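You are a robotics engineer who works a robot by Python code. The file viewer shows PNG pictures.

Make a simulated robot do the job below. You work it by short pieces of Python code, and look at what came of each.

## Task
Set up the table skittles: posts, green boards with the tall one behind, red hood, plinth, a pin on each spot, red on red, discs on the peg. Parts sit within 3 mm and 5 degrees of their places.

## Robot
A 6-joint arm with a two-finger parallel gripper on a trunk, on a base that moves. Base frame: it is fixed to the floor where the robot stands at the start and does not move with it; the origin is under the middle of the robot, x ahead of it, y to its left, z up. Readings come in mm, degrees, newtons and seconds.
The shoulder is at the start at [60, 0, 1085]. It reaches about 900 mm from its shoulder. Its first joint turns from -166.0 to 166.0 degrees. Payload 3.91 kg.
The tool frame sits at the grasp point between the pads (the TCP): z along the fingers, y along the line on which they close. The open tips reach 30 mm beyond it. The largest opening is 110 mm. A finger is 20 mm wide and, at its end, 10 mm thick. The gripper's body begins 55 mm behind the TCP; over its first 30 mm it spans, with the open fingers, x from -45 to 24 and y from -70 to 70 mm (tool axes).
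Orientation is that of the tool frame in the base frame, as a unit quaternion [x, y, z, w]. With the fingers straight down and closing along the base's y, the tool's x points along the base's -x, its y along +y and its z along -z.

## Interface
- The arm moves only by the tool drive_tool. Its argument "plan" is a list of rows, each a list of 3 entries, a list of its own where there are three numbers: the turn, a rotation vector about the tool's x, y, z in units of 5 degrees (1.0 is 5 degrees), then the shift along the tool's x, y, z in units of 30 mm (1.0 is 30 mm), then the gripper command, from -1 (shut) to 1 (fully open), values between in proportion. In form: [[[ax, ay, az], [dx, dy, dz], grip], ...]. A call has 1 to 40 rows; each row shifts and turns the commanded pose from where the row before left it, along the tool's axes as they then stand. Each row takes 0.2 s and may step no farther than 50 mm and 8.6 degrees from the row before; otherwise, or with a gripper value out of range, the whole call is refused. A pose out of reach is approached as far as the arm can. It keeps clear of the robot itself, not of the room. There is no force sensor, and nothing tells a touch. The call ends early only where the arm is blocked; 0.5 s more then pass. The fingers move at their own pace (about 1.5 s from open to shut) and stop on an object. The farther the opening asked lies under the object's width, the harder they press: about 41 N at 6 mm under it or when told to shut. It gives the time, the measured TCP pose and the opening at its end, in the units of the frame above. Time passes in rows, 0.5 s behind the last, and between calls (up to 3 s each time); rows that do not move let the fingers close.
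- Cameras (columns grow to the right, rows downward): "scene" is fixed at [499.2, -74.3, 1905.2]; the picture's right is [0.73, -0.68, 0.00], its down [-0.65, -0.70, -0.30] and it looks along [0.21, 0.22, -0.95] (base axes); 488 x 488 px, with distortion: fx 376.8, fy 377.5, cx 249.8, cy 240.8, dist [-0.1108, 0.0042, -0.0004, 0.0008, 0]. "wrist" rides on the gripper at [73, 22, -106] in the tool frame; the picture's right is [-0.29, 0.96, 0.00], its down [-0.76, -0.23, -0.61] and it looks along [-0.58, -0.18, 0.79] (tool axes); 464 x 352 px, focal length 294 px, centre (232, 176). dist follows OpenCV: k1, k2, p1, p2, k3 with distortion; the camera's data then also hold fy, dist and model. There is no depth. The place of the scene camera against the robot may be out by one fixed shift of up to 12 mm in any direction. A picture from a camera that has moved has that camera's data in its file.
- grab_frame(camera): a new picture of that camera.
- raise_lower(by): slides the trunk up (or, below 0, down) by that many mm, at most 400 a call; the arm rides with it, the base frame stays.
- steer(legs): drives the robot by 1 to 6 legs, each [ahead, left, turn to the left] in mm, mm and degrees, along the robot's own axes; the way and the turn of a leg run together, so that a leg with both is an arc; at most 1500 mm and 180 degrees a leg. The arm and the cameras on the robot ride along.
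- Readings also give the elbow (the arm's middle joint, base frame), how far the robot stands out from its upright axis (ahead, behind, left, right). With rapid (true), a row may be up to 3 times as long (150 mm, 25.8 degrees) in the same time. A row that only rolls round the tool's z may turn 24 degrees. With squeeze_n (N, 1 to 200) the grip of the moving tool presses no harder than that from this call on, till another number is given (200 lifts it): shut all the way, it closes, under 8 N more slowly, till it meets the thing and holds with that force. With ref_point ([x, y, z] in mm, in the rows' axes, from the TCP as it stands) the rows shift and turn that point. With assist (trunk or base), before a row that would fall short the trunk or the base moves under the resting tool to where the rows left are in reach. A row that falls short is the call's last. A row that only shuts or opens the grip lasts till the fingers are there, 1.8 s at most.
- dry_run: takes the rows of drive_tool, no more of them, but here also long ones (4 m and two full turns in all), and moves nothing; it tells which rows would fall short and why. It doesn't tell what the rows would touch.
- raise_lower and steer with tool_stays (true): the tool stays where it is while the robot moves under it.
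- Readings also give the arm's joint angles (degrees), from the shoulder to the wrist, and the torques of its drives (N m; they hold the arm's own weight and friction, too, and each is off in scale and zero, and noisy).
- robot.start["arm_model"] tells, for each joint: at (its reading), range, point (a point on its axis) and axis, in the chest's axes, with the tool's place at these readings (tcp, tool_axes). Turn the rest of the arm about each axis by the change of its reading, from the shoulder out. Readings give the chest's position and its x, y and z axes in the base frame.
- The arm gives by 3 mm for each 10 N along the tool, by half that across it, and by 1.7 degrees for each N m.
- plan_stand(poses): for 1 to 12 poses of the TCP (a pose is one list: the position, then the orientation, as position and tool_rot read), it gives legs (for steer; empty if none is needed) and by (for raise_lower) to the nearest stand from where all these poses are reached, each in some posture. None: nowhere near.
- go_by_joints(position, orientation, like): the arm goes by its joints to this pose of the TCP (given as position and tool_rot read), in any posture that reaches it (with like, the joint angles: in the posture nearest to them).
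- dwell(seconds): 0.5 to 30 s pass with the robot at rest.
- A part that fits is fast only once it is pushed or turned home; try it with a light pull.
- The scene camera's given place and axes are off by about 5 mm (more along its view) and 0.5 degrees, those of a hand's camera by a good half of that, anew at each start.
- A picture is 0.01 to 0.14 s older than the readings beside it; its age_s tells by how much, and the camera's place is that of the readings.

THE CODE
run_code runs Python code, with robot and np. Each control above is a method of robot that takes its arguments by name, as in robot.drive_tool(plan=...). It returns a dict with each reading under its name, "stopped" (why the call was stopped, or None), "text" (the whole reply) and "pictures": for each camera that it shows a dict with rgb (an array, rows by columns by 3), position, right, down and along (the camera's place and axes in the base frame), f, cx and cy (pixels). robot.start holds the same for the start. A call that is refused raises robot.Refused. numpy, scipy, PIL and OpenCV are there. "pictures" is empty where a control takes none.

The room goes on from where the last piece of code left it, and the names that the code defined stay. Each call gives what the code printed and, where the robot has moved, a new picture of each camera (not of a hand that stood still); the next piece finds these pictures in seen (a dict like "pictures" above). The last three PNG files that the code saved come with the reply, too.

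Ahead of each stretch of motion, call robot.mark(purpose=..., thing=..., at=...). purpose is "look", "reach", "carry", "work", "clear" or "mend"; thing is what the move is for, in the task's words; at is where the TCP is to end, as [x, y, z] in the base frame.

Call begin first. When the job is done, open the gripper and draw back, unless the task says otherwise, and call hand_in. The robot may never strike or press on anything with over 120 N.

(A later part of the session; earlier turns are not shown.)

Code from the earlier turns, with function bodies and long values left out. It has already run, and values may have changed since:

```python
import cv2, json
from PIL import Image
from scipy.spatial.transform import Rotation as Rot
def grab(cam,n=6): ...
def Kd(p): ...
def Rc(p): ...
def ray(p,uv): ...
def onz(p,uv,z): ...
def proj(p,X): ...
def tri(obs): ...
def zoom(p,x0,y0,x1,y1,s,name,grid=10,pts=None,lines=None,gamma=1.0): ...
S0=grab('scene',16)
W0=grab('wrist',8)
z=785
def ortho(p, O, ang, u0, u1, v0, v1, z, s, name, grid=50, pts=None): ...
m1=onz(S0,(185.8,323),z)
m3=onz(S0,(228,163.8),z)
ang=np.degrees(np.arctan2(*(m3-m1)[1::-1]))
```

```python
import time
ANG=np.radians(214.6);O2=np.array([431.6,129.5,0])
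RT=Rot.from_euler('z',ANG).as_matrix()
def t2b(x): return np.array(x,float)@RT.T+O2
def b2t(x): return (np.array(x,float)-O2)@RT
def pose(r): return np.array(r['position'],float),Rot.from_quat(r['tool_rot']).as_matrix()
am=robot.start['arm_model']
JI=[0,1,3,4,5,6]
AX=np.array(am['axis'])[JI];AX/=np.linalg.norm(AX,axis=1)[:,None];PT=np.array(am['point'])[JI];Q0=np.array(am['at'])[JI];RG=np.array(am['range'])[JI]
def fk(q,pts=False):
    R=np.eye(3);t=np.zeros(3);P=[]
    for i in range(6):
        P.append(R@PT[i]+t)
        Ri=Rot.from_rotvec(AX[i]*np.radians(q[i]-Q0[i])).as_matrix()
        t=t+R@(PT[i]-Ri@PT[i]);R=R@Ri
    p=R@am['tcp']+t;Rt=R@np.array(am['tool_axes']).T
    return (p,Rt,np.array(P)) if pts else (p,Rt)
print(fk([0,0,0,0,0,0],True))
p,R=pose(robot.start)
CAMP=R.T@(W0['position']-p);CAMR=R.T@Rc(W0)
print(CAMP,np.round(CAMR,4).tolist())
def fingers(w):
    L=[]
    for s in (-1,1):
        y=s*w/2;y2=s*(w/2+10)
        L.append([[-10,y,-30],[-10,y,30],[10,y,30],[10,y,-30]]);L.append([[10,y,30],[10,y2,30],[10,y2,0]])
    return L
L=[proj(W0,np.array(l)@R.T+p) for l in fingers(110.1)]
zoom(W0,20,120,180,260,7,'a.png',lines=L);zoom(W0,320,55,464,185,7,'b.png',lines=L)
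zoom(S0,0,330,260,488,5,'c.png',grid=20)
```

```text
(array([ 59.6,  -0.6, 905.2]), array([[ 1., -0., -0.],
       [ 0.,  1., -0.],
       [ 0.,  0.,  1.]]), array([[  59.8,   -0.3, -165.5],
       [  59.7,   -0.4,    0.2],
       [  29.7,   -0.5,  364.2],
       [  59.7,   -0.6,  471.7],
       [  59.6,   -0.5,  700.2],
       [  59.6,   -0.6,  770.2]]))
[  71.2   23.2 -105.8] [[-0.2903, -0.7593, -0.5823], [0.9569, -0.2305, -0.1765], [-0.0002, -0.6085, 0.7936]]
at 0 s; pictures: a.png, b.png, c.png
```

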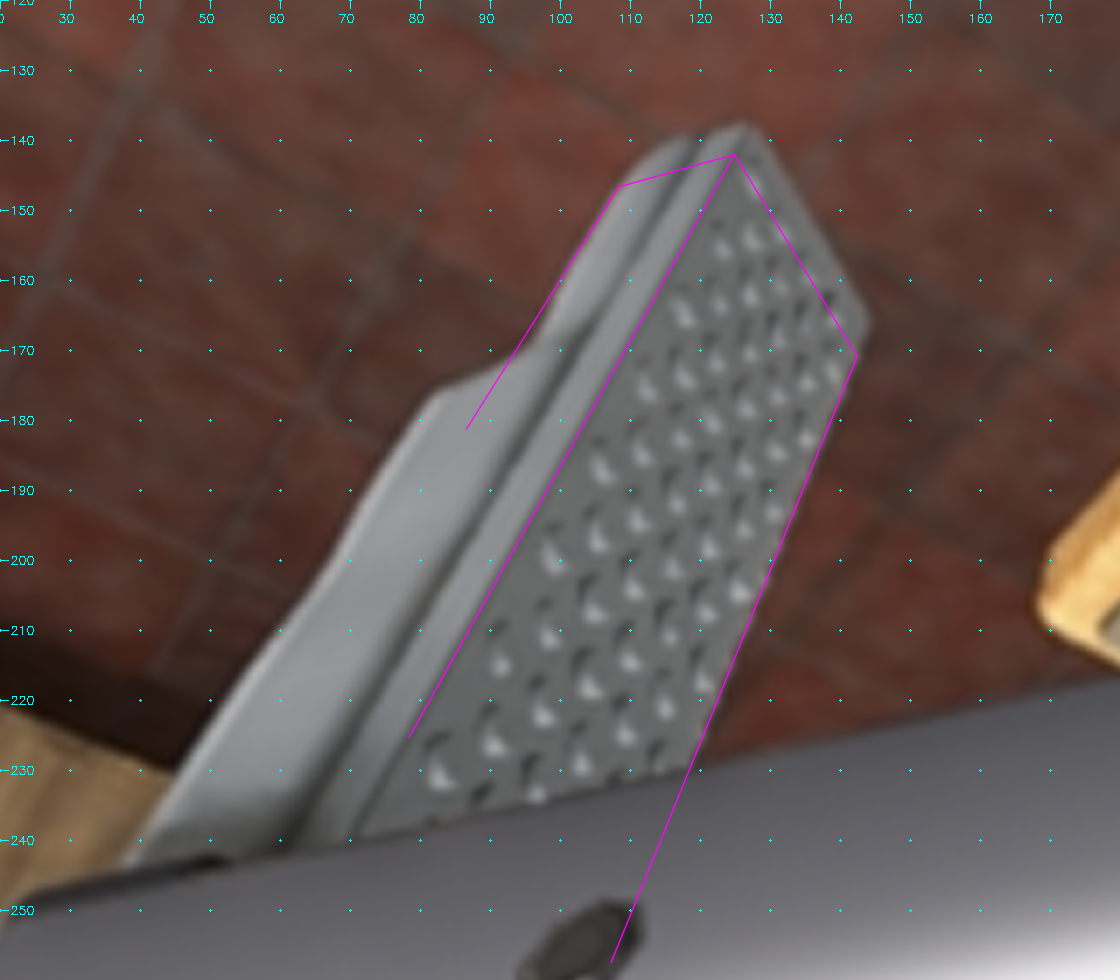

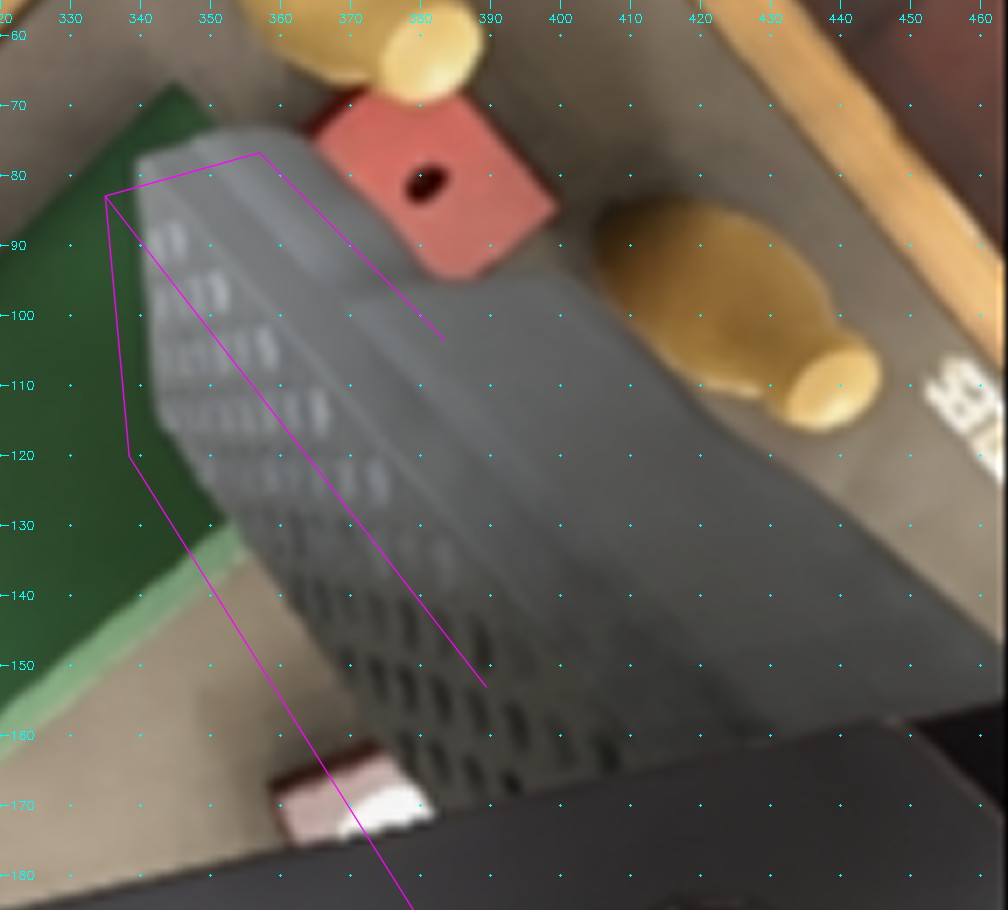

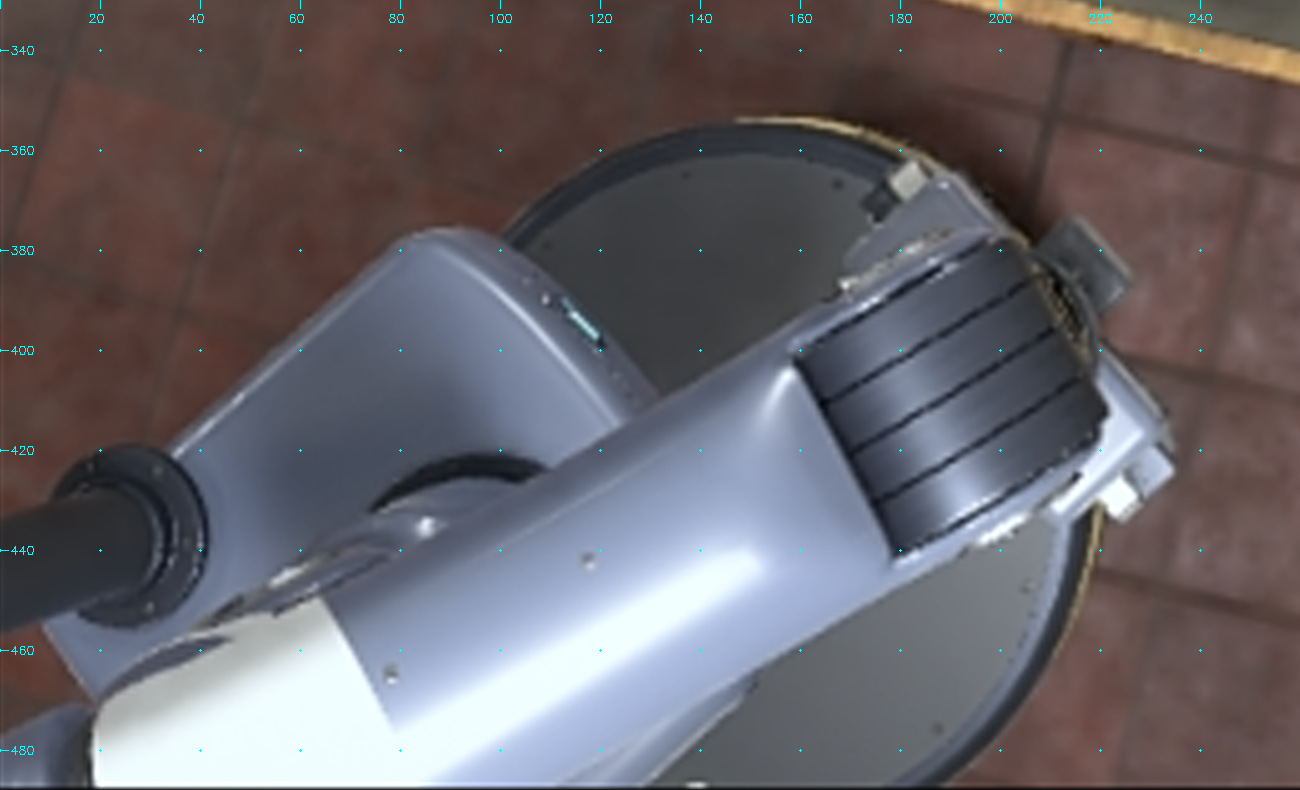

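```python
for z in (750,820,880): print(z,onz(S0,[(82,377),(100,388),(118,408),(35,421),(9,455),(75,430)],z))
for z in (150,250,350): 
    P=onz(S0,[(102,378),(150,354),(180,360),(220,440),(190,486)],z);print(z,np.linalg.norm(P[:,:2],axis=1))
r=robot.dry_run(plan=[[[0,0,18],[3,0,0],1]]);print(r)
r=robot.dry_run(plan=[[[0,0,18],[-30,0,0],1]]);print(r)
print(robot.plan_stand(poses=[list(t2b([-45,430,815]))+[0,1,0,0]]))
print([m for m in dir(robot) if not m.startswith('_')])
```

```text
750 [[  90.8  224.6  750. ]
 [ 113.6  163.   750. ]
 [ 119.5   82.9  750. ]
 [-101.4  219.5  750. ]
 [-229.1  194.8  750. ]
 [ -19.2  119.2  750. ]]
820 [[ 115.5  206.5  820. ]
 [ 137.   148.6  820. ]
 [ 142.5   73.4  820. ]
 [ -65.   201.7  820. ]
 [-184.9  178.5  820. ]
 [  12.2  107.5  820. ]]
880 [[ 136.7  191.   880. ]
 [ 157.   136.3  880. ]
 [ 162.2   65.2  880. ]
 [ -33.8  186.5  880. ]
 [-147.1  164.5  880. ]
 [  39.2   97.5  880. ]]
150 [318.8 308.  299.2 292.3 294.6]
250 [293.1 304.8 305.9 296.6 278.6]
350 [270.4 303.8 313.6 302.2 266. ]
{'stopped': None, 'text': 'every row is in reach', 'every row is in reach': '', 'pictures': {}}
{'stopped': None, 'text': 'would fall short: row 1 (row 1: joint 3 at its end (1 is at the shoulder); short by 589.0 mm and 59.0 degrees; no clear posture reaches the last pose from here; with assist the robot looks for a place from which the rows are in reach)', 'would fall short': 'row 1 (row 1: joint 3 at its end (1 is at the shoulder); short by 589.0 mm and 59.0 degrees; no clear posture reaches the last pose from here; with assist the robot looks for a place from which the rows are in reach)', 'pictures': {}}
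{'stopped': None, 'text': 'legs: [[150.0, -75.0, 0.0]]\nby: 0.0', 'legs': [[150.0, -75.0, 0.0]], 'by': 0.0, 'pictures': {}}
['Refused', 'start']
at 0 s; pictures: scene, wrist
```

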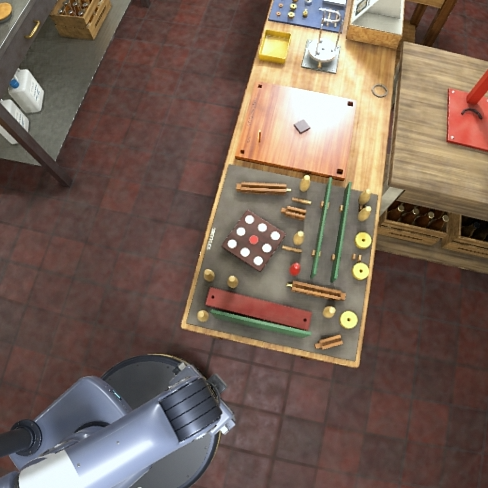

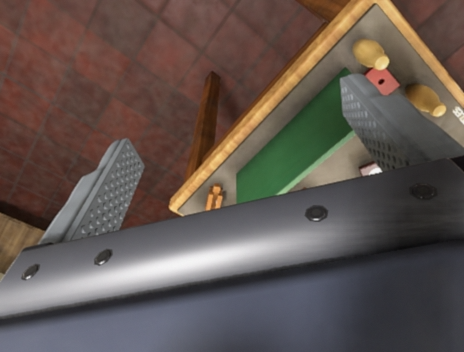

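```python
from scipy.spatial.transform import Slerp
VIEWS={};LOG=[]
def tpose(r):
    p,R=pose(r);return b2t(p),RT.T@R
def ori(h,t,roll=0):
    # table frame. h: heading that the camera side looks to (-x of tool); t: fingers tip toward h
    R0=np.diag([-1.,1,-1])
    return Rot.from_euler('z',h,degrees=True).as_matrix()@Rot.from_euler('y',-t,degrees=True).as_matrix()@Rot.from_euler('x',roll,degrees=True).as_matrix()@R0
def unori(R):
    e=Rot.from_matrix(R@np.diag([-1.,1,-1])).as_euler('ZYX',degrees=True);return np.array([e[0],-e[1],e[2]])
def tcam(p):
    q=dict(p);q['position']=b2t(p['position'])
    for k in('right','down','along'): q[k]=RT.T@p[k]
    return q
ST=robot.start
def upd(r,show=True):
    global ST;ST=r;LOG.append({k:v for k,v in r.items() if k not in('pictures','text')})
    p,R=tpose(r)
    if show: print('t',r['time'],'stop',r['stopped'],'| p',p,'ori',unori(R),'w',r['gripper_width'],'| q',r['joint angles'],'| base',b2t(list(r['robot x, y, heading'][:2])+[0])[:2],round((r['robot x, y, heading'][2]-214.6)%360,1),'sh z',r['chest position'][2])
    return r
def snap(name,n=4,scene=False):
    p=tcam(grab('wrist',n));p['tp'],p['tR']=tpose(ST);p['w']=ST['gripper_width'];p['name']=name;p['st']=LOG[-1] if LOG else None;VIEWS[name]=p
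    if scene: q=tcam(grab('scene',8));q['st']=p['st'];q['tp'],q['tR'],q['w']=p['tp'],p['tR'],p['w'];VIEWS['S'+name]=q
    return p
def mark(purpose,thing,at): robot.mark(purpose=purpose,thing=thing,at=[float(round(x,1)) for x in t2b(at)])
ST0=tcam(S0);w0=tcam(W0);w0['tp'],w0['tR']=tpose(robot.start);w0['w']=110.1;w0['name']='w0';w0['st']=None;VIEWS['w0']=w0
mark('reach','short post',[-43,433,815])
r=upd(robot.steer(legs=[[220,-224,0]]))
print(r['text'])
v=snap('w1',scene=True);print(v['tR'].T@(v['position']-v['tp']))
zoom(v,0,0,464,260,3,'a.png',grid=20)
```

```text
t 2.2 stop None | p [  94.4  449.4 1146.5] ori [145.6  -0.    0. ] w 110.1 | q [12.0, 7.1, 0.0, 94.6, 0.0, 78.2, -12.0] | base [373.5 174.6] 145.6 sh z 1085.3
time: 2.2
position: [609.1, -294.0, 1146.5]
tool_rot: [-0.002, 1.0, 0.0, 0.0]
gripper_width: 110.1
joint angles: [12.0, 7.1, 0.0, 94.6, 0.0, 78.2, -12.0]
joint torques: [-0.56, -7.92, -0.06, -5.86, -0.13, -0.28, -0.01]
elbow: [295.7, -231.3, 1450.9]
trunk travel left (down, up): [-525.0, 65.0]
robot x, y, heading: [223.3, -226.3, 0.2]
stands out: [437.0, 296.0, 296.0, 296.0]
chest position: [219.8, -224.6, 1085.3]
chest axes: [[1.0, 0.0034, -0.0001], [-0.0034, 1.0, -0.0006], [0.0001, 0.0006, 1.0]]
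[  70.5   21.2 -106.1]
at 2 s; pictures: scene, wrist, a.png
```

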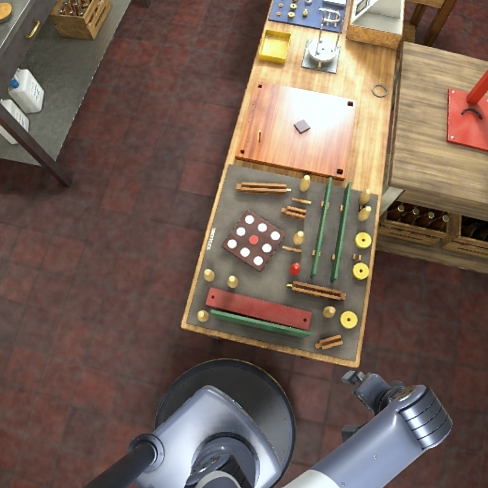

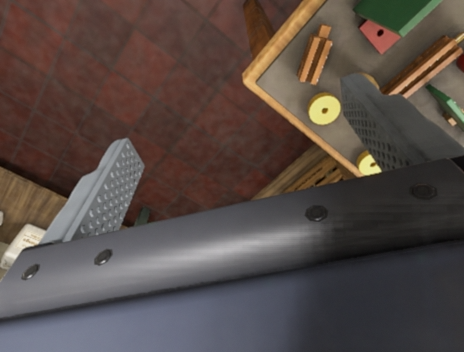

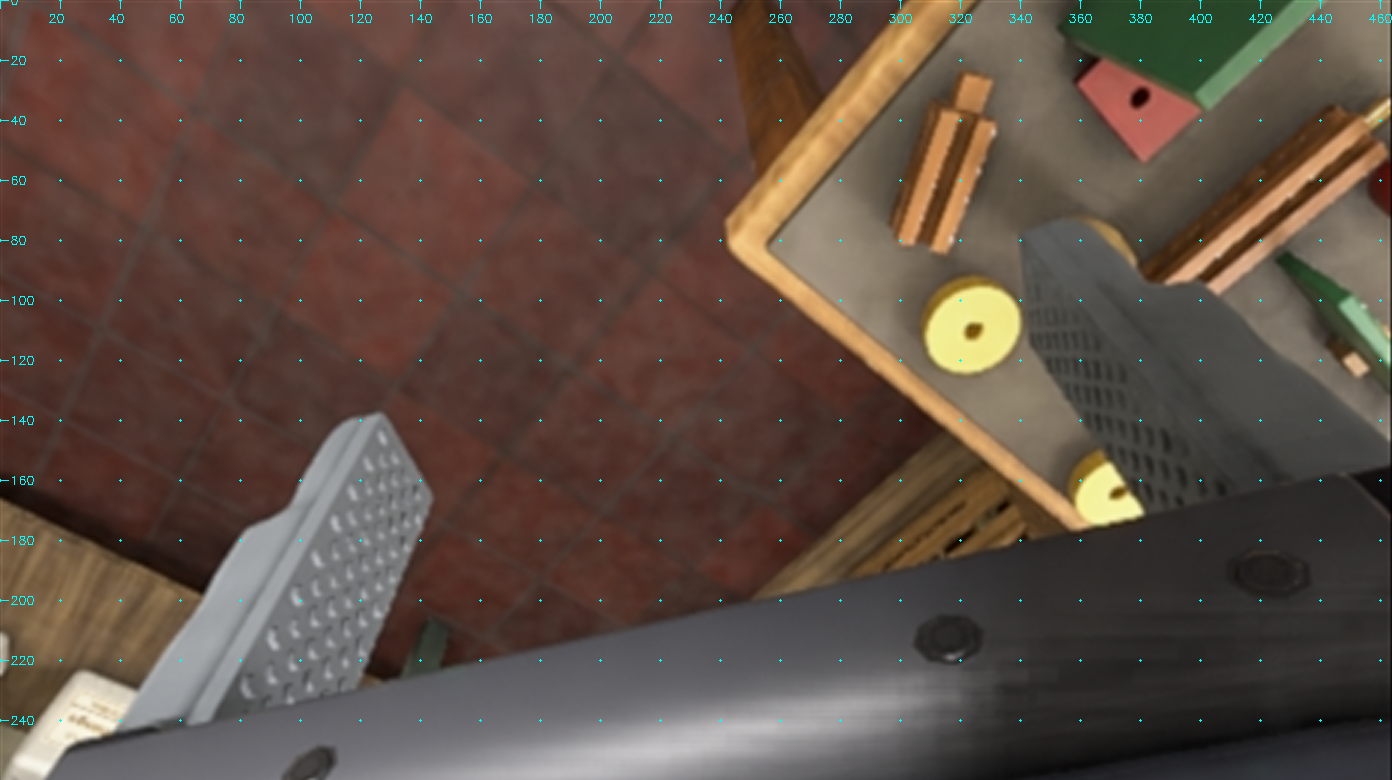

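```python
np.set_printoptions(precision=2)
for i in range(3):
    q=robot.grab_frame(camera='wrist');print({k:v for k,v in q.items() if k!='pictures'});p=q['pictures']['wrist'];print(p['position'],p['right'].tolist(),p['down'].tolist(),p['along'].tolist(),p['age_s'])
print(seen['wrist']['position'],seen['wrist']['along'].tolist())
print(W0['position'],W0['right'].tolist(),W0['along'].tolist(),robot.start['pictures']['wrist']['position'])
print(open('now.json').read()[:1500])
zoom(v,280,10,400,130,9,'a.png')
zoom(VIEWS['Sw1'],320,350,470,470,8,'b.png')
```

```text
{'stopped': None, 'text': 'taken', 'taken': ''}
[ 538.5 -273.1 1252.6] [0.286, 0.9582, 0.0005] [0.7605, -0.2274, 0.6081] [0.5828, -0.1735, -0.7938] 0.051
{'stopped': None, 'text': 'taken', 'taken': ''}
[ 538.5 -273.1 1252.6] [0.286, 0.9582, 0.0005] [0.7605, -0.2274, 0.6081] [0.5828, -0.1735, -0.7938] 0.051
{'stopped': None, 'text': 'taken', 'taken': ''}
[ 538.5 -273.1 1252.6] [0.286, 0.9582, 0.0005] [0.7605, -0.2274, 0.6081] [0.5828, -0.1735, -0.7938] 0.051
[ 538.5 -273.1 1252.6] [0.5828, -0.1735, -0.7938]
[ 319.6  -46.7 1253. ] [0.2884, 0.9575, 0.0002] [0.5827, -0.1754, -0.7936] [ 319.6  -46.7 1253. ]
{"scene": "pics/044_scene", "wrist": "pics/044_wrist"}
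at 2 s; pictures: a.png, b.png
```

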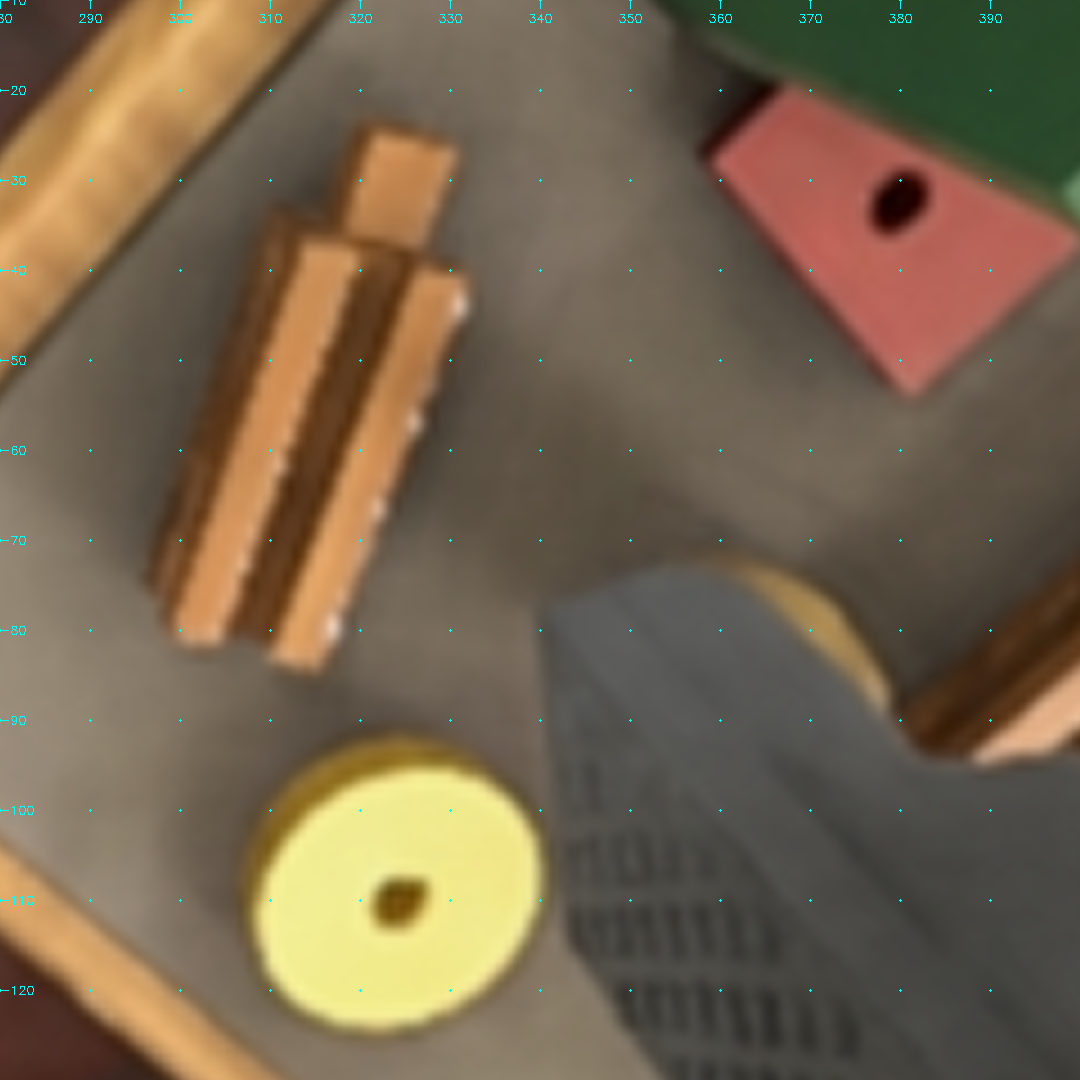

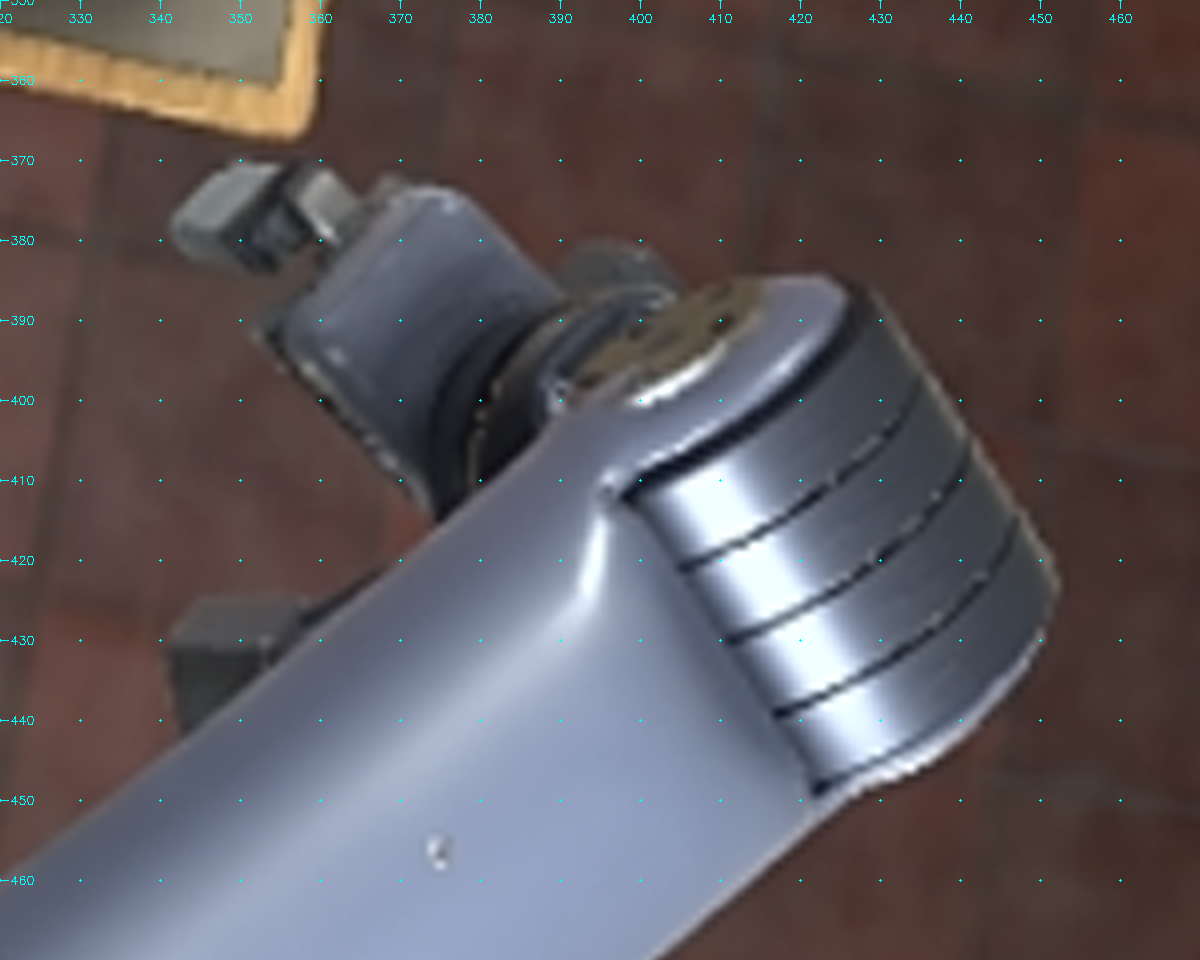

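```python
def chest(st=None):
    st=st or ST
    c=b2t(st['chest position']);x=RT.T@np.array(st['chest axes'][0]);return np.array([c[0],c[1],c[2],np.degrees(np.arctan2(x[1],x[0]))])
def ik(p,R,q0,ch=None):
    ch=chest() if ch is None else ch
    Rb=Rot.from_euler('z',ch[3],degrees=True).as_matrix()
    pl=Rb.T@(p-ch[:3]);Rl=Rb.T@R
    q=np.array(q0,float)
    for it in range(60):
        a,B,P=fk(q,True);e=np.r_[pl-a,200*Rot.from_matrix(Rl@B.T).as_rotvec()]
        if np.linalg.norm(e)<0.05:break
        J=np.zeros((6,6));Racc=np.eye(3)
        for i in range(6):
            ax=Racc@AX[i];J[:3,i]=np.cross(ax,a-P[i]);J[3:,i]=200*ax
            Racc=Racc@Rot.from_rotvec(AX[i]*np.radians(q[i]-Q0[i])).as_matrix()
        d=np.degrees(np.linalg.solve(J.T@J+25*np.eye(6),J.T@e));q+=d*min(1,15/max(abs(d).max(),1e-9))
    return q,np.linalg.norm(e)
def qnow(): return np.array(ST['joint angles'])[JI]
def cur(): return tpose(ST)
def interp(wps,start,vmax=42,wmax=7.5,blend=25,ease=True):
    # wps: (p,R,width[,speed]) ; returns list of (p,R,width) per row
    P=[start[0]]+[np.array(w[0],float) for w in wps];Rs=[start[1]]+[w[1] for w in wps];G=[start[2]]+[w[2] for w in wps]
    T=[0]
    for i in range(len(wps)):
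        v=wps[i][3] if len(wps[i])>3 else vmax
        a=np.degrees(Rot.from_matrix(Rs[i].T@Rs[i+1]).magnitude())
        T.append(T[-1]+max(np.linalg.norm(P[i+1]-P[i])/v,a/wmax,1e-3))
    sl=Slerp(T,Rot.from_matrix(np.array(Rs)));tot=T[-1]
    n=int(np.ceil(tot+(1.0 if ease and tot>1.5 else 0)-1e-6));n=max(n,1)
    st=np.ones(n)
    if ease and n>2: st[0]=st[-1]=0.5
    ts=np.minimum(np.cumsum(st)/st.sum()*tot,tot)
    P=np.array(P);out=[]
    for k,t in enumerate(ts):
        h=min(0.5,t,tot-t) if blend else 0
        tt=np.linspace(t-h,t+h,9)
        p=np.array([np.interp(tt,T,P[:,j]).mean() for j in range(3)])
        out.append((p,sl(t).as_matrix(),float(np.interp(t,T,G))))
    return out
def torows(path,p,R):
    rows=[]
    for q,Q,w in path:
        rows.append([(np.degrees(Rot.from_matrix(R.T@Q).as_rotvec())/5).tolist(),(R.T@(q-p)/30).tolist(),float(np.clip(w/55-1,-1,1))]);p,R=q,Q
    return rows
def check(path,ch=None,q=None,show=True):
    q=qnow() if q is None else q;Q=[];worst=0
    for p,R,w in path:
        q,e=ik(p,R,q,ch);Q.append(q);worst=max(worst,e)
    Q=np.array(Q);mg=np.minimum(Q-RG[:,0],RG[:,1]-Q).min(0)
    if show: print('rows',len(path),'ik err %.2f'%worst,'margin',mg.round(0),'max step',(abs(np.diff(Q,axis=0)).max(0).round(0) if len(Q)>1 else 0),'end',Q[-1].round(0))
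    return worst<1 and mg.min()>1,Q
GW=110.;CMD=None
def go(wps,dry=False,frm=None,hold=0,**kw):
    global GW,CMD
    ex={k:kw.pop(k) for k in('squeeze_n',) if k in kw}
    p,R=frm if frm is not None else (CMD if CMD is not None else cur())
    path=interp(wps,(p,R,GW),**kw);path+= [path[-1]]*hold
    ok,Q=check(path,show=True);rows=torows(path,p,R)
    if dry or not ok:
        print('DRY',ok,robot.dry_run(plan=rows[:40])['text']);return path
    for i in range(0,len(rows),40):
        r=upd(robot.drive_tool(plan=rows[i:i+40],**ex))
        if r['stopped']: print(r['text']);CMD=None;GW=path[-1][2];return r
    GW=path[-1][2];CMD=(path[-1][0].copy(),path[-1][1].copy())
    a,B=cur();print('   meas-cmd',a-CMD[0],np.degrees(Rot.from_matrix(B@CMD[1].T).as_rotvec()))
    return r
w1=VIEWS['w1']
for a,b in [((313.2,36.2),(321.7,349)),((331.8,40),(318.6,340.3)),((315.5,84.5),(340.2,334)),((299.3,80.8),(342.8,343)),((324.3,110),(348.3,319.2)),((380,32.3),(304.6,319.6)),((255.5,82),(354.5,361))]:
    print(tri([(w1,a),(ST0,b)]))
print(tri([(w1,(255.5,82)),(w0,(177,209.5))]))
go([([-43,433,950],ori(117,-42),70)],dry=True);
```

```text
(array([ -9.52, 397.25, 806.09]), [array([-0.44,  2.03]), array([-0.86,  0.33])])
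(array([-31.44, 383.91, 811.38]), [array([-0.42,  1.69]), array([-0.72,  0.27])])
(array([-61.9 , 441.32, 810.6 ]), [array([-0.77,  1.67]), array([-0.92,  0.11])])
(array([-38.6 , 452.88, 809.87]), [array([-0.73,  1.61]), array([-0.89,  0.09])])
(array([-110.53,  461.42,  799.41]), [array([-0.56,  0.95]), array([-0.6 ,  0.02])])
(array([-81.49, 335.09, 800.1 ]), [array([-0.63,  2.35]), array([-0.94,  0.42])])
(array([  1.63, 504.1 , 771.94]), [array([-0.59,  1.05]), array([-0.67, -0.03])])
(array([ 10.3 , 495.8 , 799.85]), [array([-0.11, -0.07]), array([0.08, 0.05])])
rows 8 ik err 0.01 margin [153.  61.  58. 148.  18. 152.] max step [2. 7. 6. 3. 4. 6.] end [ 5. 57. 66. 16. 97. 20.]
DRY True every row is in reach
at 2 s; pictures: scene, wrist
```

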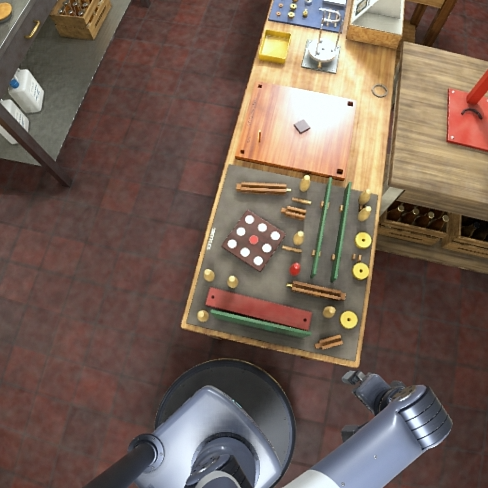

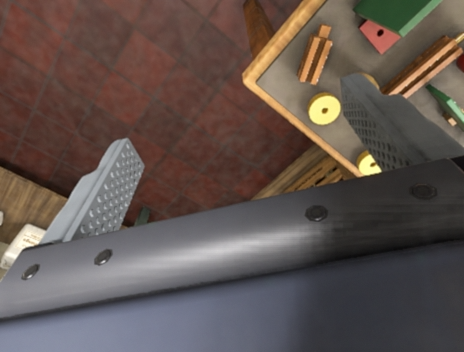

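```python
mark('reach','short post',[-43,433,815])
go([([-43,433,950],ori(117,-42),64)])
v=snap('w2',scene=True);print(v['tR'].T@(v['position']-v['tp']),np.degrees(Rot.from_matrix((v['tR']@CAMR).T@Rc(v)).as_rotvec()))
zoom(v,0,0,464,260,3,'a.png',grid=20)
zoom(VIEWS['Sw2'],280,270,450,440,7,'b.png')
```

```text
rows 8 ik err 0.01 margin [153.  61.  58. 148.  18. 152.] max step [2. 7. 6. 3. 4. 6.] end [ 5. 57. 66. 16. 97. 20.]
t 4.8 stop None | p [-43.07 435.6  949.8 ] ori [116.95 -41.77  -0.2 ] w 64.2 | q [4.6, 57.0, 0.0, 65.3, 15.7, 96.7, 20.2] | base [373.5  174.59] 145.6 sh z 1084.8
   meas-cmd [-0.07  2.6  -0.2 ] [ 0.28 -0.03  0.09]
[  73.72   23.15 -106.53] [ 0.1   0.02 -0.03]
at 5 s; pictures: scene, wrist, a.png, b.png
```

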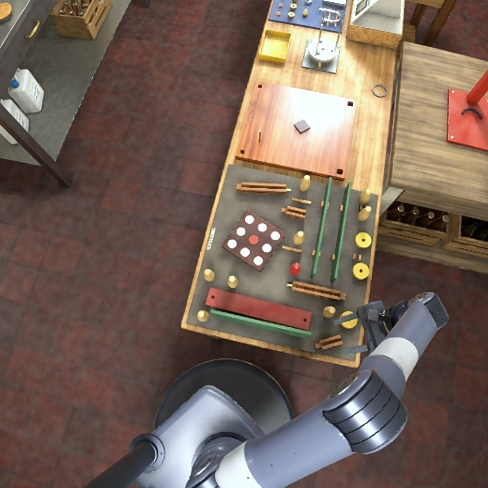

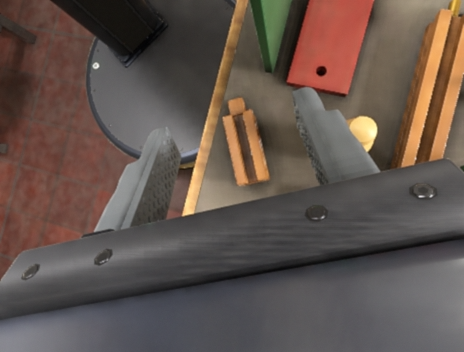

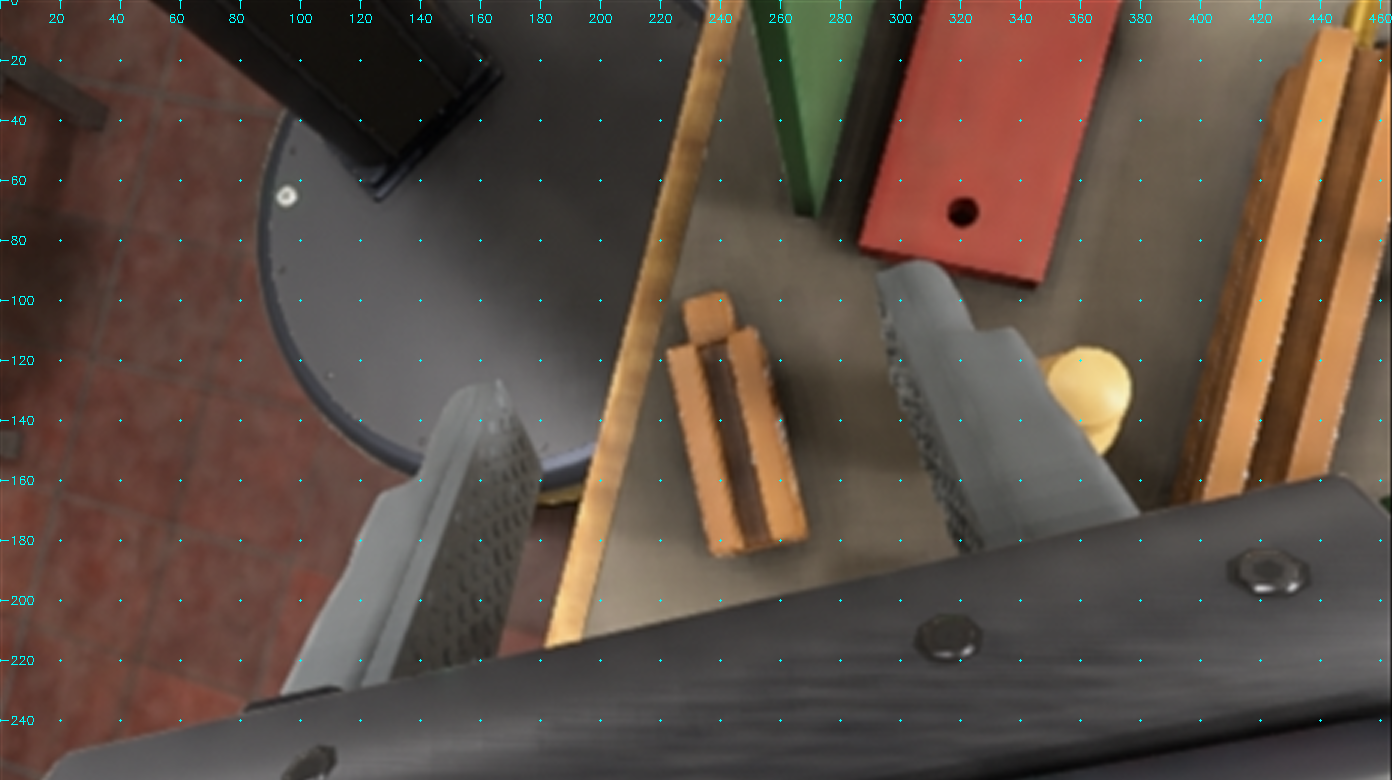

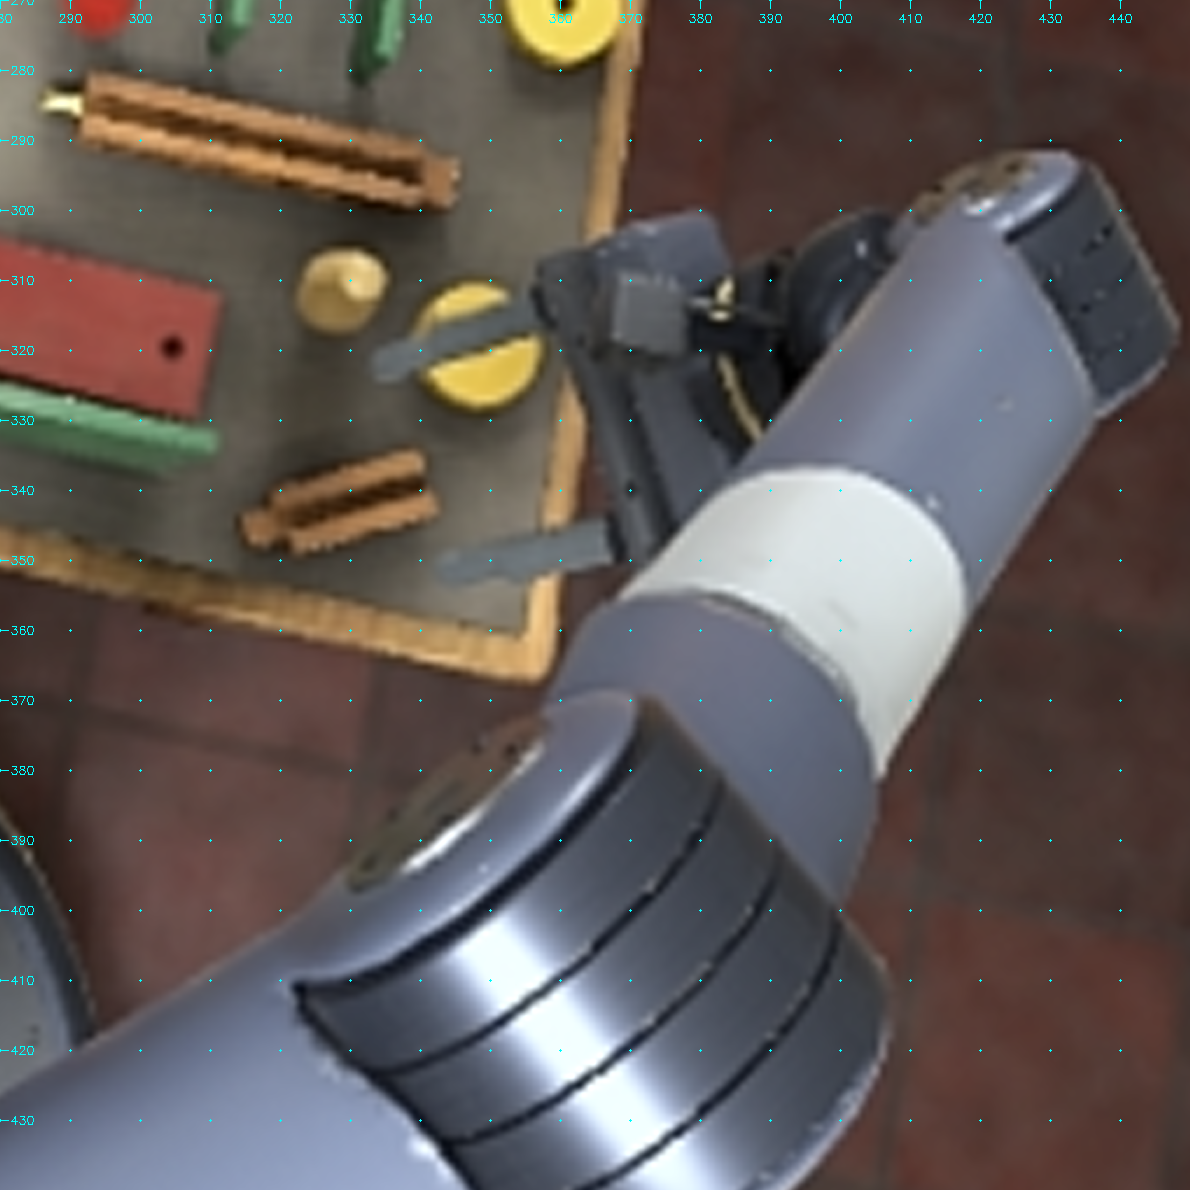

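```python
from scipy.ndimage import map_coordinates,gaussian_filter
PAR={};PRI={};OBJ={}
def setp(n,v,s): PAR[n]=np.array(v,float).ravel().copy();PRI[n]=(PAR[n].copy(),np.broadcast_to(np.array(s,float),PAR[n].shape).copy())
def rv(w): return cv2.Rodrigues(np.radians(np.array(w,float)))[0]
CAM0=np.array([73.,22.,-106.]);az=np.arctan2(22,73)
CAMR0=CAMR.copy()
setp('he',np.zeros(6),[3,3,3,.4,.4,.4]);setp('sc',np.zeros(6),[8,8,10,.5,.5,.5])
def isS(n): return n.startswith('S')
def vtool(n):
    v=VIEWS[n]
    if isS(n): return v.get('tp'),v.get('tR')
    if 'R0' not in v:
        v['R0']=Rc(v)@CAMR0.T;v['p0']=v['position']-v['R0']@CAM0
    if 'v_'+n not in PAR: setp('v_'+n,np.zeros(6),[.7,.7,.7,.08,.08,.08])
    d=PAR['v_'+n];return v['p0']+d[:3],rv(d[3:])@v['R0']
def vcam(n):
    v=VIEWS[n]
    if isS(n):
        if 'Rc' not in v: v['Rc']=Rc(v)
        d=PAR['sc'];return v['position']+d[:3],rv(d[3:])@v['Rc']
    p,R=vtool(n);h=PAR['he'];return p+R@(CAM0+h[:3]),R@rv(h[3:])@CAMR0
def V(n):
    c,R=vcam(n);q=dict(VIEWS[n]);q['position']=c;q['right'],q['down'],q['along']=R.T;return q
def fproj(v,c,R,X):
    Y=(X-c)@R;z=np.maximum(Y[:,2],1);x=Y[:,0]/z;y=Y[:,1]/z
    if 'dist' in v:
        d=v['dist'];r2=x*x+y*y;k=1+d[0]*r2+d[1]*r2*r2
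        x,y=x*k+2*d[2]*x*y+d[3]*(r2+2*x*x),y*k+d[2]*(r2+2*y*y)+2*d[3]*x*y
    return np.c_[v['f']*x+v['cx']+PP[0],v.get('fy',v['f'])*y+v['cy']+PP[1]]
PP=np.zeros(2)
def addobj(n,shape,p,R,sig,frame='table'):
    OBJ[n]=dict(shape=shape,p=np.array(p,float),R=np.array(R,float),frame=frame);setp(n,np.zeros(6),sig)
def opose(n,view=None):
    o=OBJ[n];d=PAR[n];p=o['p']+d[:3];R=rv(d[3:])@o['R']
    if o['frame']=='tool' and view is not None:
        a,B=vtool(view);return a+B@p,B@R
    if o['frame'] in OBJ:
        a,B=opose(o['frame'],view);return a+B@p,B@R
    return p,R
def loop(pts): pts=np.array(pts,float);return [(pts[i],pts[(i+1)%len(pts)]) for i in range(len(pts))]
def boxe(lo,hi):
    (a,b,c),(d,e,f)=lo,hi
    return loop([[a,b,c],[d,b,c],[d,e,c],[a,e,c]])+loop([[a,b,f],[d,b,f],[d,e,f],[a,e,f]])+[([x,y,c],[x,y,f]) for x in(a,d) for y in(b,e)]
def circ(r,z,c=(0,0),n=24): t=np.arange(n)*2*np.pi/n;k=2/(1+np.cos(np.pi/n));return loop(np.c_[c[0]+k*r*np.cos(t),c[1]+k*r*np.sin(t),np.full(n,z)])
def cylsil(r,z0,z1,cam,c=(0,0)):
    d=cam[:2]-c;D=np.linalg.norm(d);a=np.arctan2(d[1],d[0]);b=np.arccos(min(r/max(D,1e-6),1))
    return [([c[0]+r*np.cos(a+s*b),c[1]+r*np.sin(a+s*b),z0],[c[0]+r*np.cos(a+s*b),c[1]+r*np.sin(a+s*b),z1]) for s in(-1,1)]
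# shapes return (edges, solids); solids: ('b',lo,hi) or ('c',r,z0,z1,(cx,cy))
setp('fing',[10,30,0],[.3,.3,.3])
def sh_fing(cam,v):
    a,L,e=PAR['fing'];w=v['w']/2+e;E=[];S=[]
    for s in(-1,1):
        E+=[([-a+2,s*w,L],[a-2,s*w,L]),([-a,s*w,L-3],[-a,s*w,-25]),([a,s*(w+.5),L],[a,s*(w+4),L])]
    return E,[]
def grip_solids(w):
    S=[]
    for s in(-1,1):
        for t,z0,z1 in((10,10,30),(15.5,-60,12)):
            y=sorted([s*w/2,s*(w/2+t)]);S.append(('b',np.array([-10,y[0],z0])-1.0,np.array([10,y[1],z1])+1.0))
    return S
def hit(S,o,X,eps=0.25):
    D=X-o;L=np.linalg.norm(D,axis=1);h=np.zeros(len(X),bool)
    for s in S:
        with np.errstate(divide='ignore',invalid='ignore'):
            if s[0]=='b':
                t0=(np.array(s[1])+eps-o)/D;t1=(np.array(s[2])-eps-o)/D
                a=np.nanmax(np.minimum(t0,t1),1);b=np.nanmin(np.maximum(t0,t1),1)
            else:
                r=s[1]-eps-0.1;oc=o[:2]-(s[4] if len(s)>4 else 0);A=(D[:,:2]**2).sum(1);B=D[:,:2]@oc;C=oc@oc-r*r;ds=B*B-A*C
                sq=np.sqrt(np.maximum(ds,0));t0=(s[2]+eps-o[2])/D[:,2];t1=(s[3]-eps-o[2])/D[:,2]
                a=np.maximum((-B-sq)/A,np.minimum(t0,t1));b=np.where(ds>0,np.minimum((-B+sq)/A,np.maximum(t0,t1)),-1)
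        h|=(a<b)&(a<1)&(b>0)
    return h
def edges(n,view,c):
    p,R=opose(n,view);E,S=OBJ[n]['shape'](R.T@(c-p),VIEWS[view]);return np.array(E,float).reshape(-1,2,3)@R.T+p,S,p,R
def bodymask(uv): return uv[:,1]>np.interp(uv[:,0],[0,22,168,248,380,447,464],[262,246,215,198,170,155,155])-1
def samples(view,n,occ,step=3,sel=None):
    v=VIEWS[view];c,R=vcam(view);E,S,p,Ro=edges(n,view,c)
    a=fproj(v,c,R,E[:,0]);b=fproj(v,c,R,E[:,1]);ln=np.minimum(np.linalg.norm(b-a,axis=1),900)
    I=[];Tt=[]
    for i in range(len(E)):
        if sel is not None and i not in sel: continue
        k=max(1,int(ln[i]/step));I+=[i]*k;Tt+=list((np.arange(k)+.5)/k)
    I=np.array(I);Tt=np.array(Tt);X=E[I,0]+(E[I,1]-E[I,0])*Tt[:,None]
    uv=fproj(v,c,R,X);dE=E[I,1]-E[I,0];dE/=np.linalg.norm(dE,axis=1)[:,None]+1e-9
    tg=fproj(v,c,R,X+.1*dE)-uv;tg/=np.linalg.norm(tg,axis=1)[:,None]+1e-12
    H,W=v['rgb'].shape[:2];ok=(uv[:,0]>2)&(uv[:,0]<W-4)&(uv[:,1]>2)&(uv[:,1]<H-3)&(((X-c)@R)[:,2]>20)&(ln[I]>.3)
    for m in set(occ)|{n}:
        _,S,p,Ro=edges(m,view,c);ok&=~hit(S,Ro.T@(c-p),(X-p)@Ro)
    if not isS(view):
        ok&=~bodymask(uv)
        if n!='F': p,Ro=vtool(view);ok&=~hit(grip_solids(v['w']),Ro.T@(c-p),(X-p)@Ro,0)
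    return I[ok],Tt[ok],uv[ok],tg[ok]
def measure(view,uv,tg,rad,thr=4):
    v=VIEWS[view]
    if 'fl' not in v: v['fl']=(255*(v['rgb']/255.)**1.5).astype(np.float32)
    nr=np.c_[-tg[:,1],tg[:,0]];s=np.arange(-rad-1,rad+1.01,.25)
    Q=uv[:,None,None,:]+s[None,:,None,None]*nr[:,None,None,:]+np.array([-1,0,1.])[None,None,:,None]*tg[:,None,None,:]
    pr=cv2.remap(v['fl'],Q[...,0].reshape(len(uv),-1).astype(np.float32),Q[...,1].reshape(len(uv),-1).astype(np.float32),cv2.INTER_CUBIC).reshape(len(uv),len(s),3,3).mean(2)
    g=np.linalg.norm(pr[:,4:]-pr[:,:-4],axis=2);s=s[2:-2]
    pk=np.zeros_like(g);pk[:,1:-1]=g[:,1:-1]*((g[:,1:-1]>=g[:,:-2])&(g[:,1:-1]>g[:,2:]))
    k=(np.sqrt(pk)*np.exp(-.5*(s/(rad*.7))**2)).argmax(1);k=np.clip(k,1,len(s)-2);i=np.arange(len(uv))
    a,b,c=g[i,k-1],g[i,k],g[i,k+1];off=s[k]+.25*np.clip(.5*(a-c)/np.minimum(a-2*b+c,-1e-6),-1,1)
    return nr,off,np.clip((pk[i,k]-thr)/(3*thr),0,1)
def fit(vo,free,rads=(4,2.5,1.5),pts=(),step=3,show=True,occ={},sig=0.9):
    # vo: {view:[objects]}; pts: (view,obj,point,uv)
    for w in vo: vtool(w)
    for q in pts: vtool(q[0])
    idx=[(n,j) for n in free for j in range(len(PAR[n])) if PRI[n][1][j]>0]
    mu=np.array([PRI[n][0][j] for n,j in idx]);sg=np.array([PRI[n][1][j] for n,j in idx])
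    def put(x):
        for (n,j),a in zip(idx,x): PAR[n][j]=a
    for rad in rads:
        M={}
        for w,os_ in vo.items():
            M[w]=[]
            for n in os_:
                n,sel=n if isinstance(n,tuple) else (n,None)
                I,Tt,uv,tg=samples(w,n,[m if isinstance(m,str) else m[0] for m in os_]+occ.get(w,[]),step,sel)
                if len(I)==0 or rad==0: continue
                nr,off,wt=measure(w,uv,tg,rad);k=wt>0
                if k.any(): M[w].append((n,I[k],Tt[k],uv[k]+nr[k]*off[k,None],nr[k],wt[k]))
        def rview(w):
            c,R=vcam(w);o=[np.zeros(0)]
            for n,I,Tt,q,nr,wt in M.get(w,[]):
                E=edges(n,w,c)[0];o.append(((fproj(VIEWS[w],c,R,E[I,0]+(E[I,1]-E[I,0])*Tt[:,None])-q)*nr).sum(1))
            for vw,n,X,q in pts:
                if vw==w:
                    p,Ro=opose(n,w) if n else (0,np.eye(3));X=X() if callable(X) else np.array(X,float);o.append(fproj(VIEWS[w],c,R,(Ro@X+p)[None])[0]-q)
            return np.concatenate(o)
        WS=list(dict.fromkeys(list(vo)+[q[0] for q in pts]))
        WT={w:np.concatenate([np.zeros(0)]+[m[5] for m in M.get(w,[])]+[np.full(2,4.) for q in pts if q[0]==w]) for w in WS}
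        x=np.array([PAR[n][j] for n,j in idx])
        for it in range(4):
            A=np.diag(1/sg**2);b=(mu-x)/sg**2
            for w in WS:
                put(x);r=rview(w)
                if len(r)==0: continue
                J=np.zeros((len(r),len(x)))
                for j,(n,_) in enumerate(idx):
                    if n.startswith('v_') and n!='v_'+w or n==('he' if isS(w) else 'sc'): continue
                    PAR[n][_]+=.01;J[:,j]=(rview(w)-r)/.01;PAR[n][_]-=.01
                ww=WT[w]/sig**2/(1+(r/(max(.3*rad,.4) if rad else 50))**2);A+=J.T@(J*ww[:,None]);b-=J.T@(r*ww)
            x=x+np.linalg.solve(A,b)
        put(x)
    sd=np.sqrt(np.diag(np.linalg.inv(A)))
    if show:
        print('res',{w:(len(WT[w]),round(float(np.median(abs(rview(w)))),2)) for w in WS if len(WT[w])})
        for n in free:
            s=np.zeros(len(PAR[n]))
            for (m,j),a in zip(idx,sd):
                if m==n:s[j]=a
            print(' ',n,PAR[n],'+-',s,('-> p %s'%opose(n)[0] if n in OBJ else ''))
def show(view,objs,box=None,s=None,name='a.png',grid=20,gamma=1.0,occ=[],raw=False):
    U=[samples(view,n,list(objs)+occ,1.0)[2] for n in objs];U=np.concatenate(U) if U else np.zeros((0,2))
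    if box is None: box=[int(U[:,0].min()-15),int(U[:,1].min()-15),int(U[:,0].max()+15),int(U[:,1].max()+15)]
    s=s or min(12,1200/(box[2]-box[0]),1000/(box[3]-box[1]))
    zoom(VIEWS[view],*box,s,name,grid=grid,gamma=gamma);o=np.array(Image.open(name));o0=o.copy()
    for u,v in U:
        cv2.circle(o,(int((u-box[0])*s*16),int((v-box[1])*s*16)),12,(255,0,255) if False else (0,255,0) if False else (255,0,255),-1,cv2.LINE_AA,4)
    Image.fromarray(np.hstack([o0,o]) if raw else o).save(name)
addobj('F',sh_fing,[0,0,0],np.eye(3),0,'tool')
VIEWS['S0']=ST0
fit({'w0':['F'],'w1':['F'],'w2':['F']},['he'],rads=(8,5,3,1.5))
show('w2',['F'],[130,70,340,220],name='a.png');show('w1',['F'],[90,60,400,240],name='b.png')
zoom(VIEWS['w2'],205,85,285,195,10,'c.png')
```

```text
res {'w0': (66, 0.14), 'w1': (66, 0.12), 'w2': (57, 0.57)}
  he [-4.62 -1.08 -0.61  0.01  0.12  0.02] +- [0.53 0.55 0.4  0.15 0.26 0.16]
at 5 s; pictures: a.png, b.png, c.png
```

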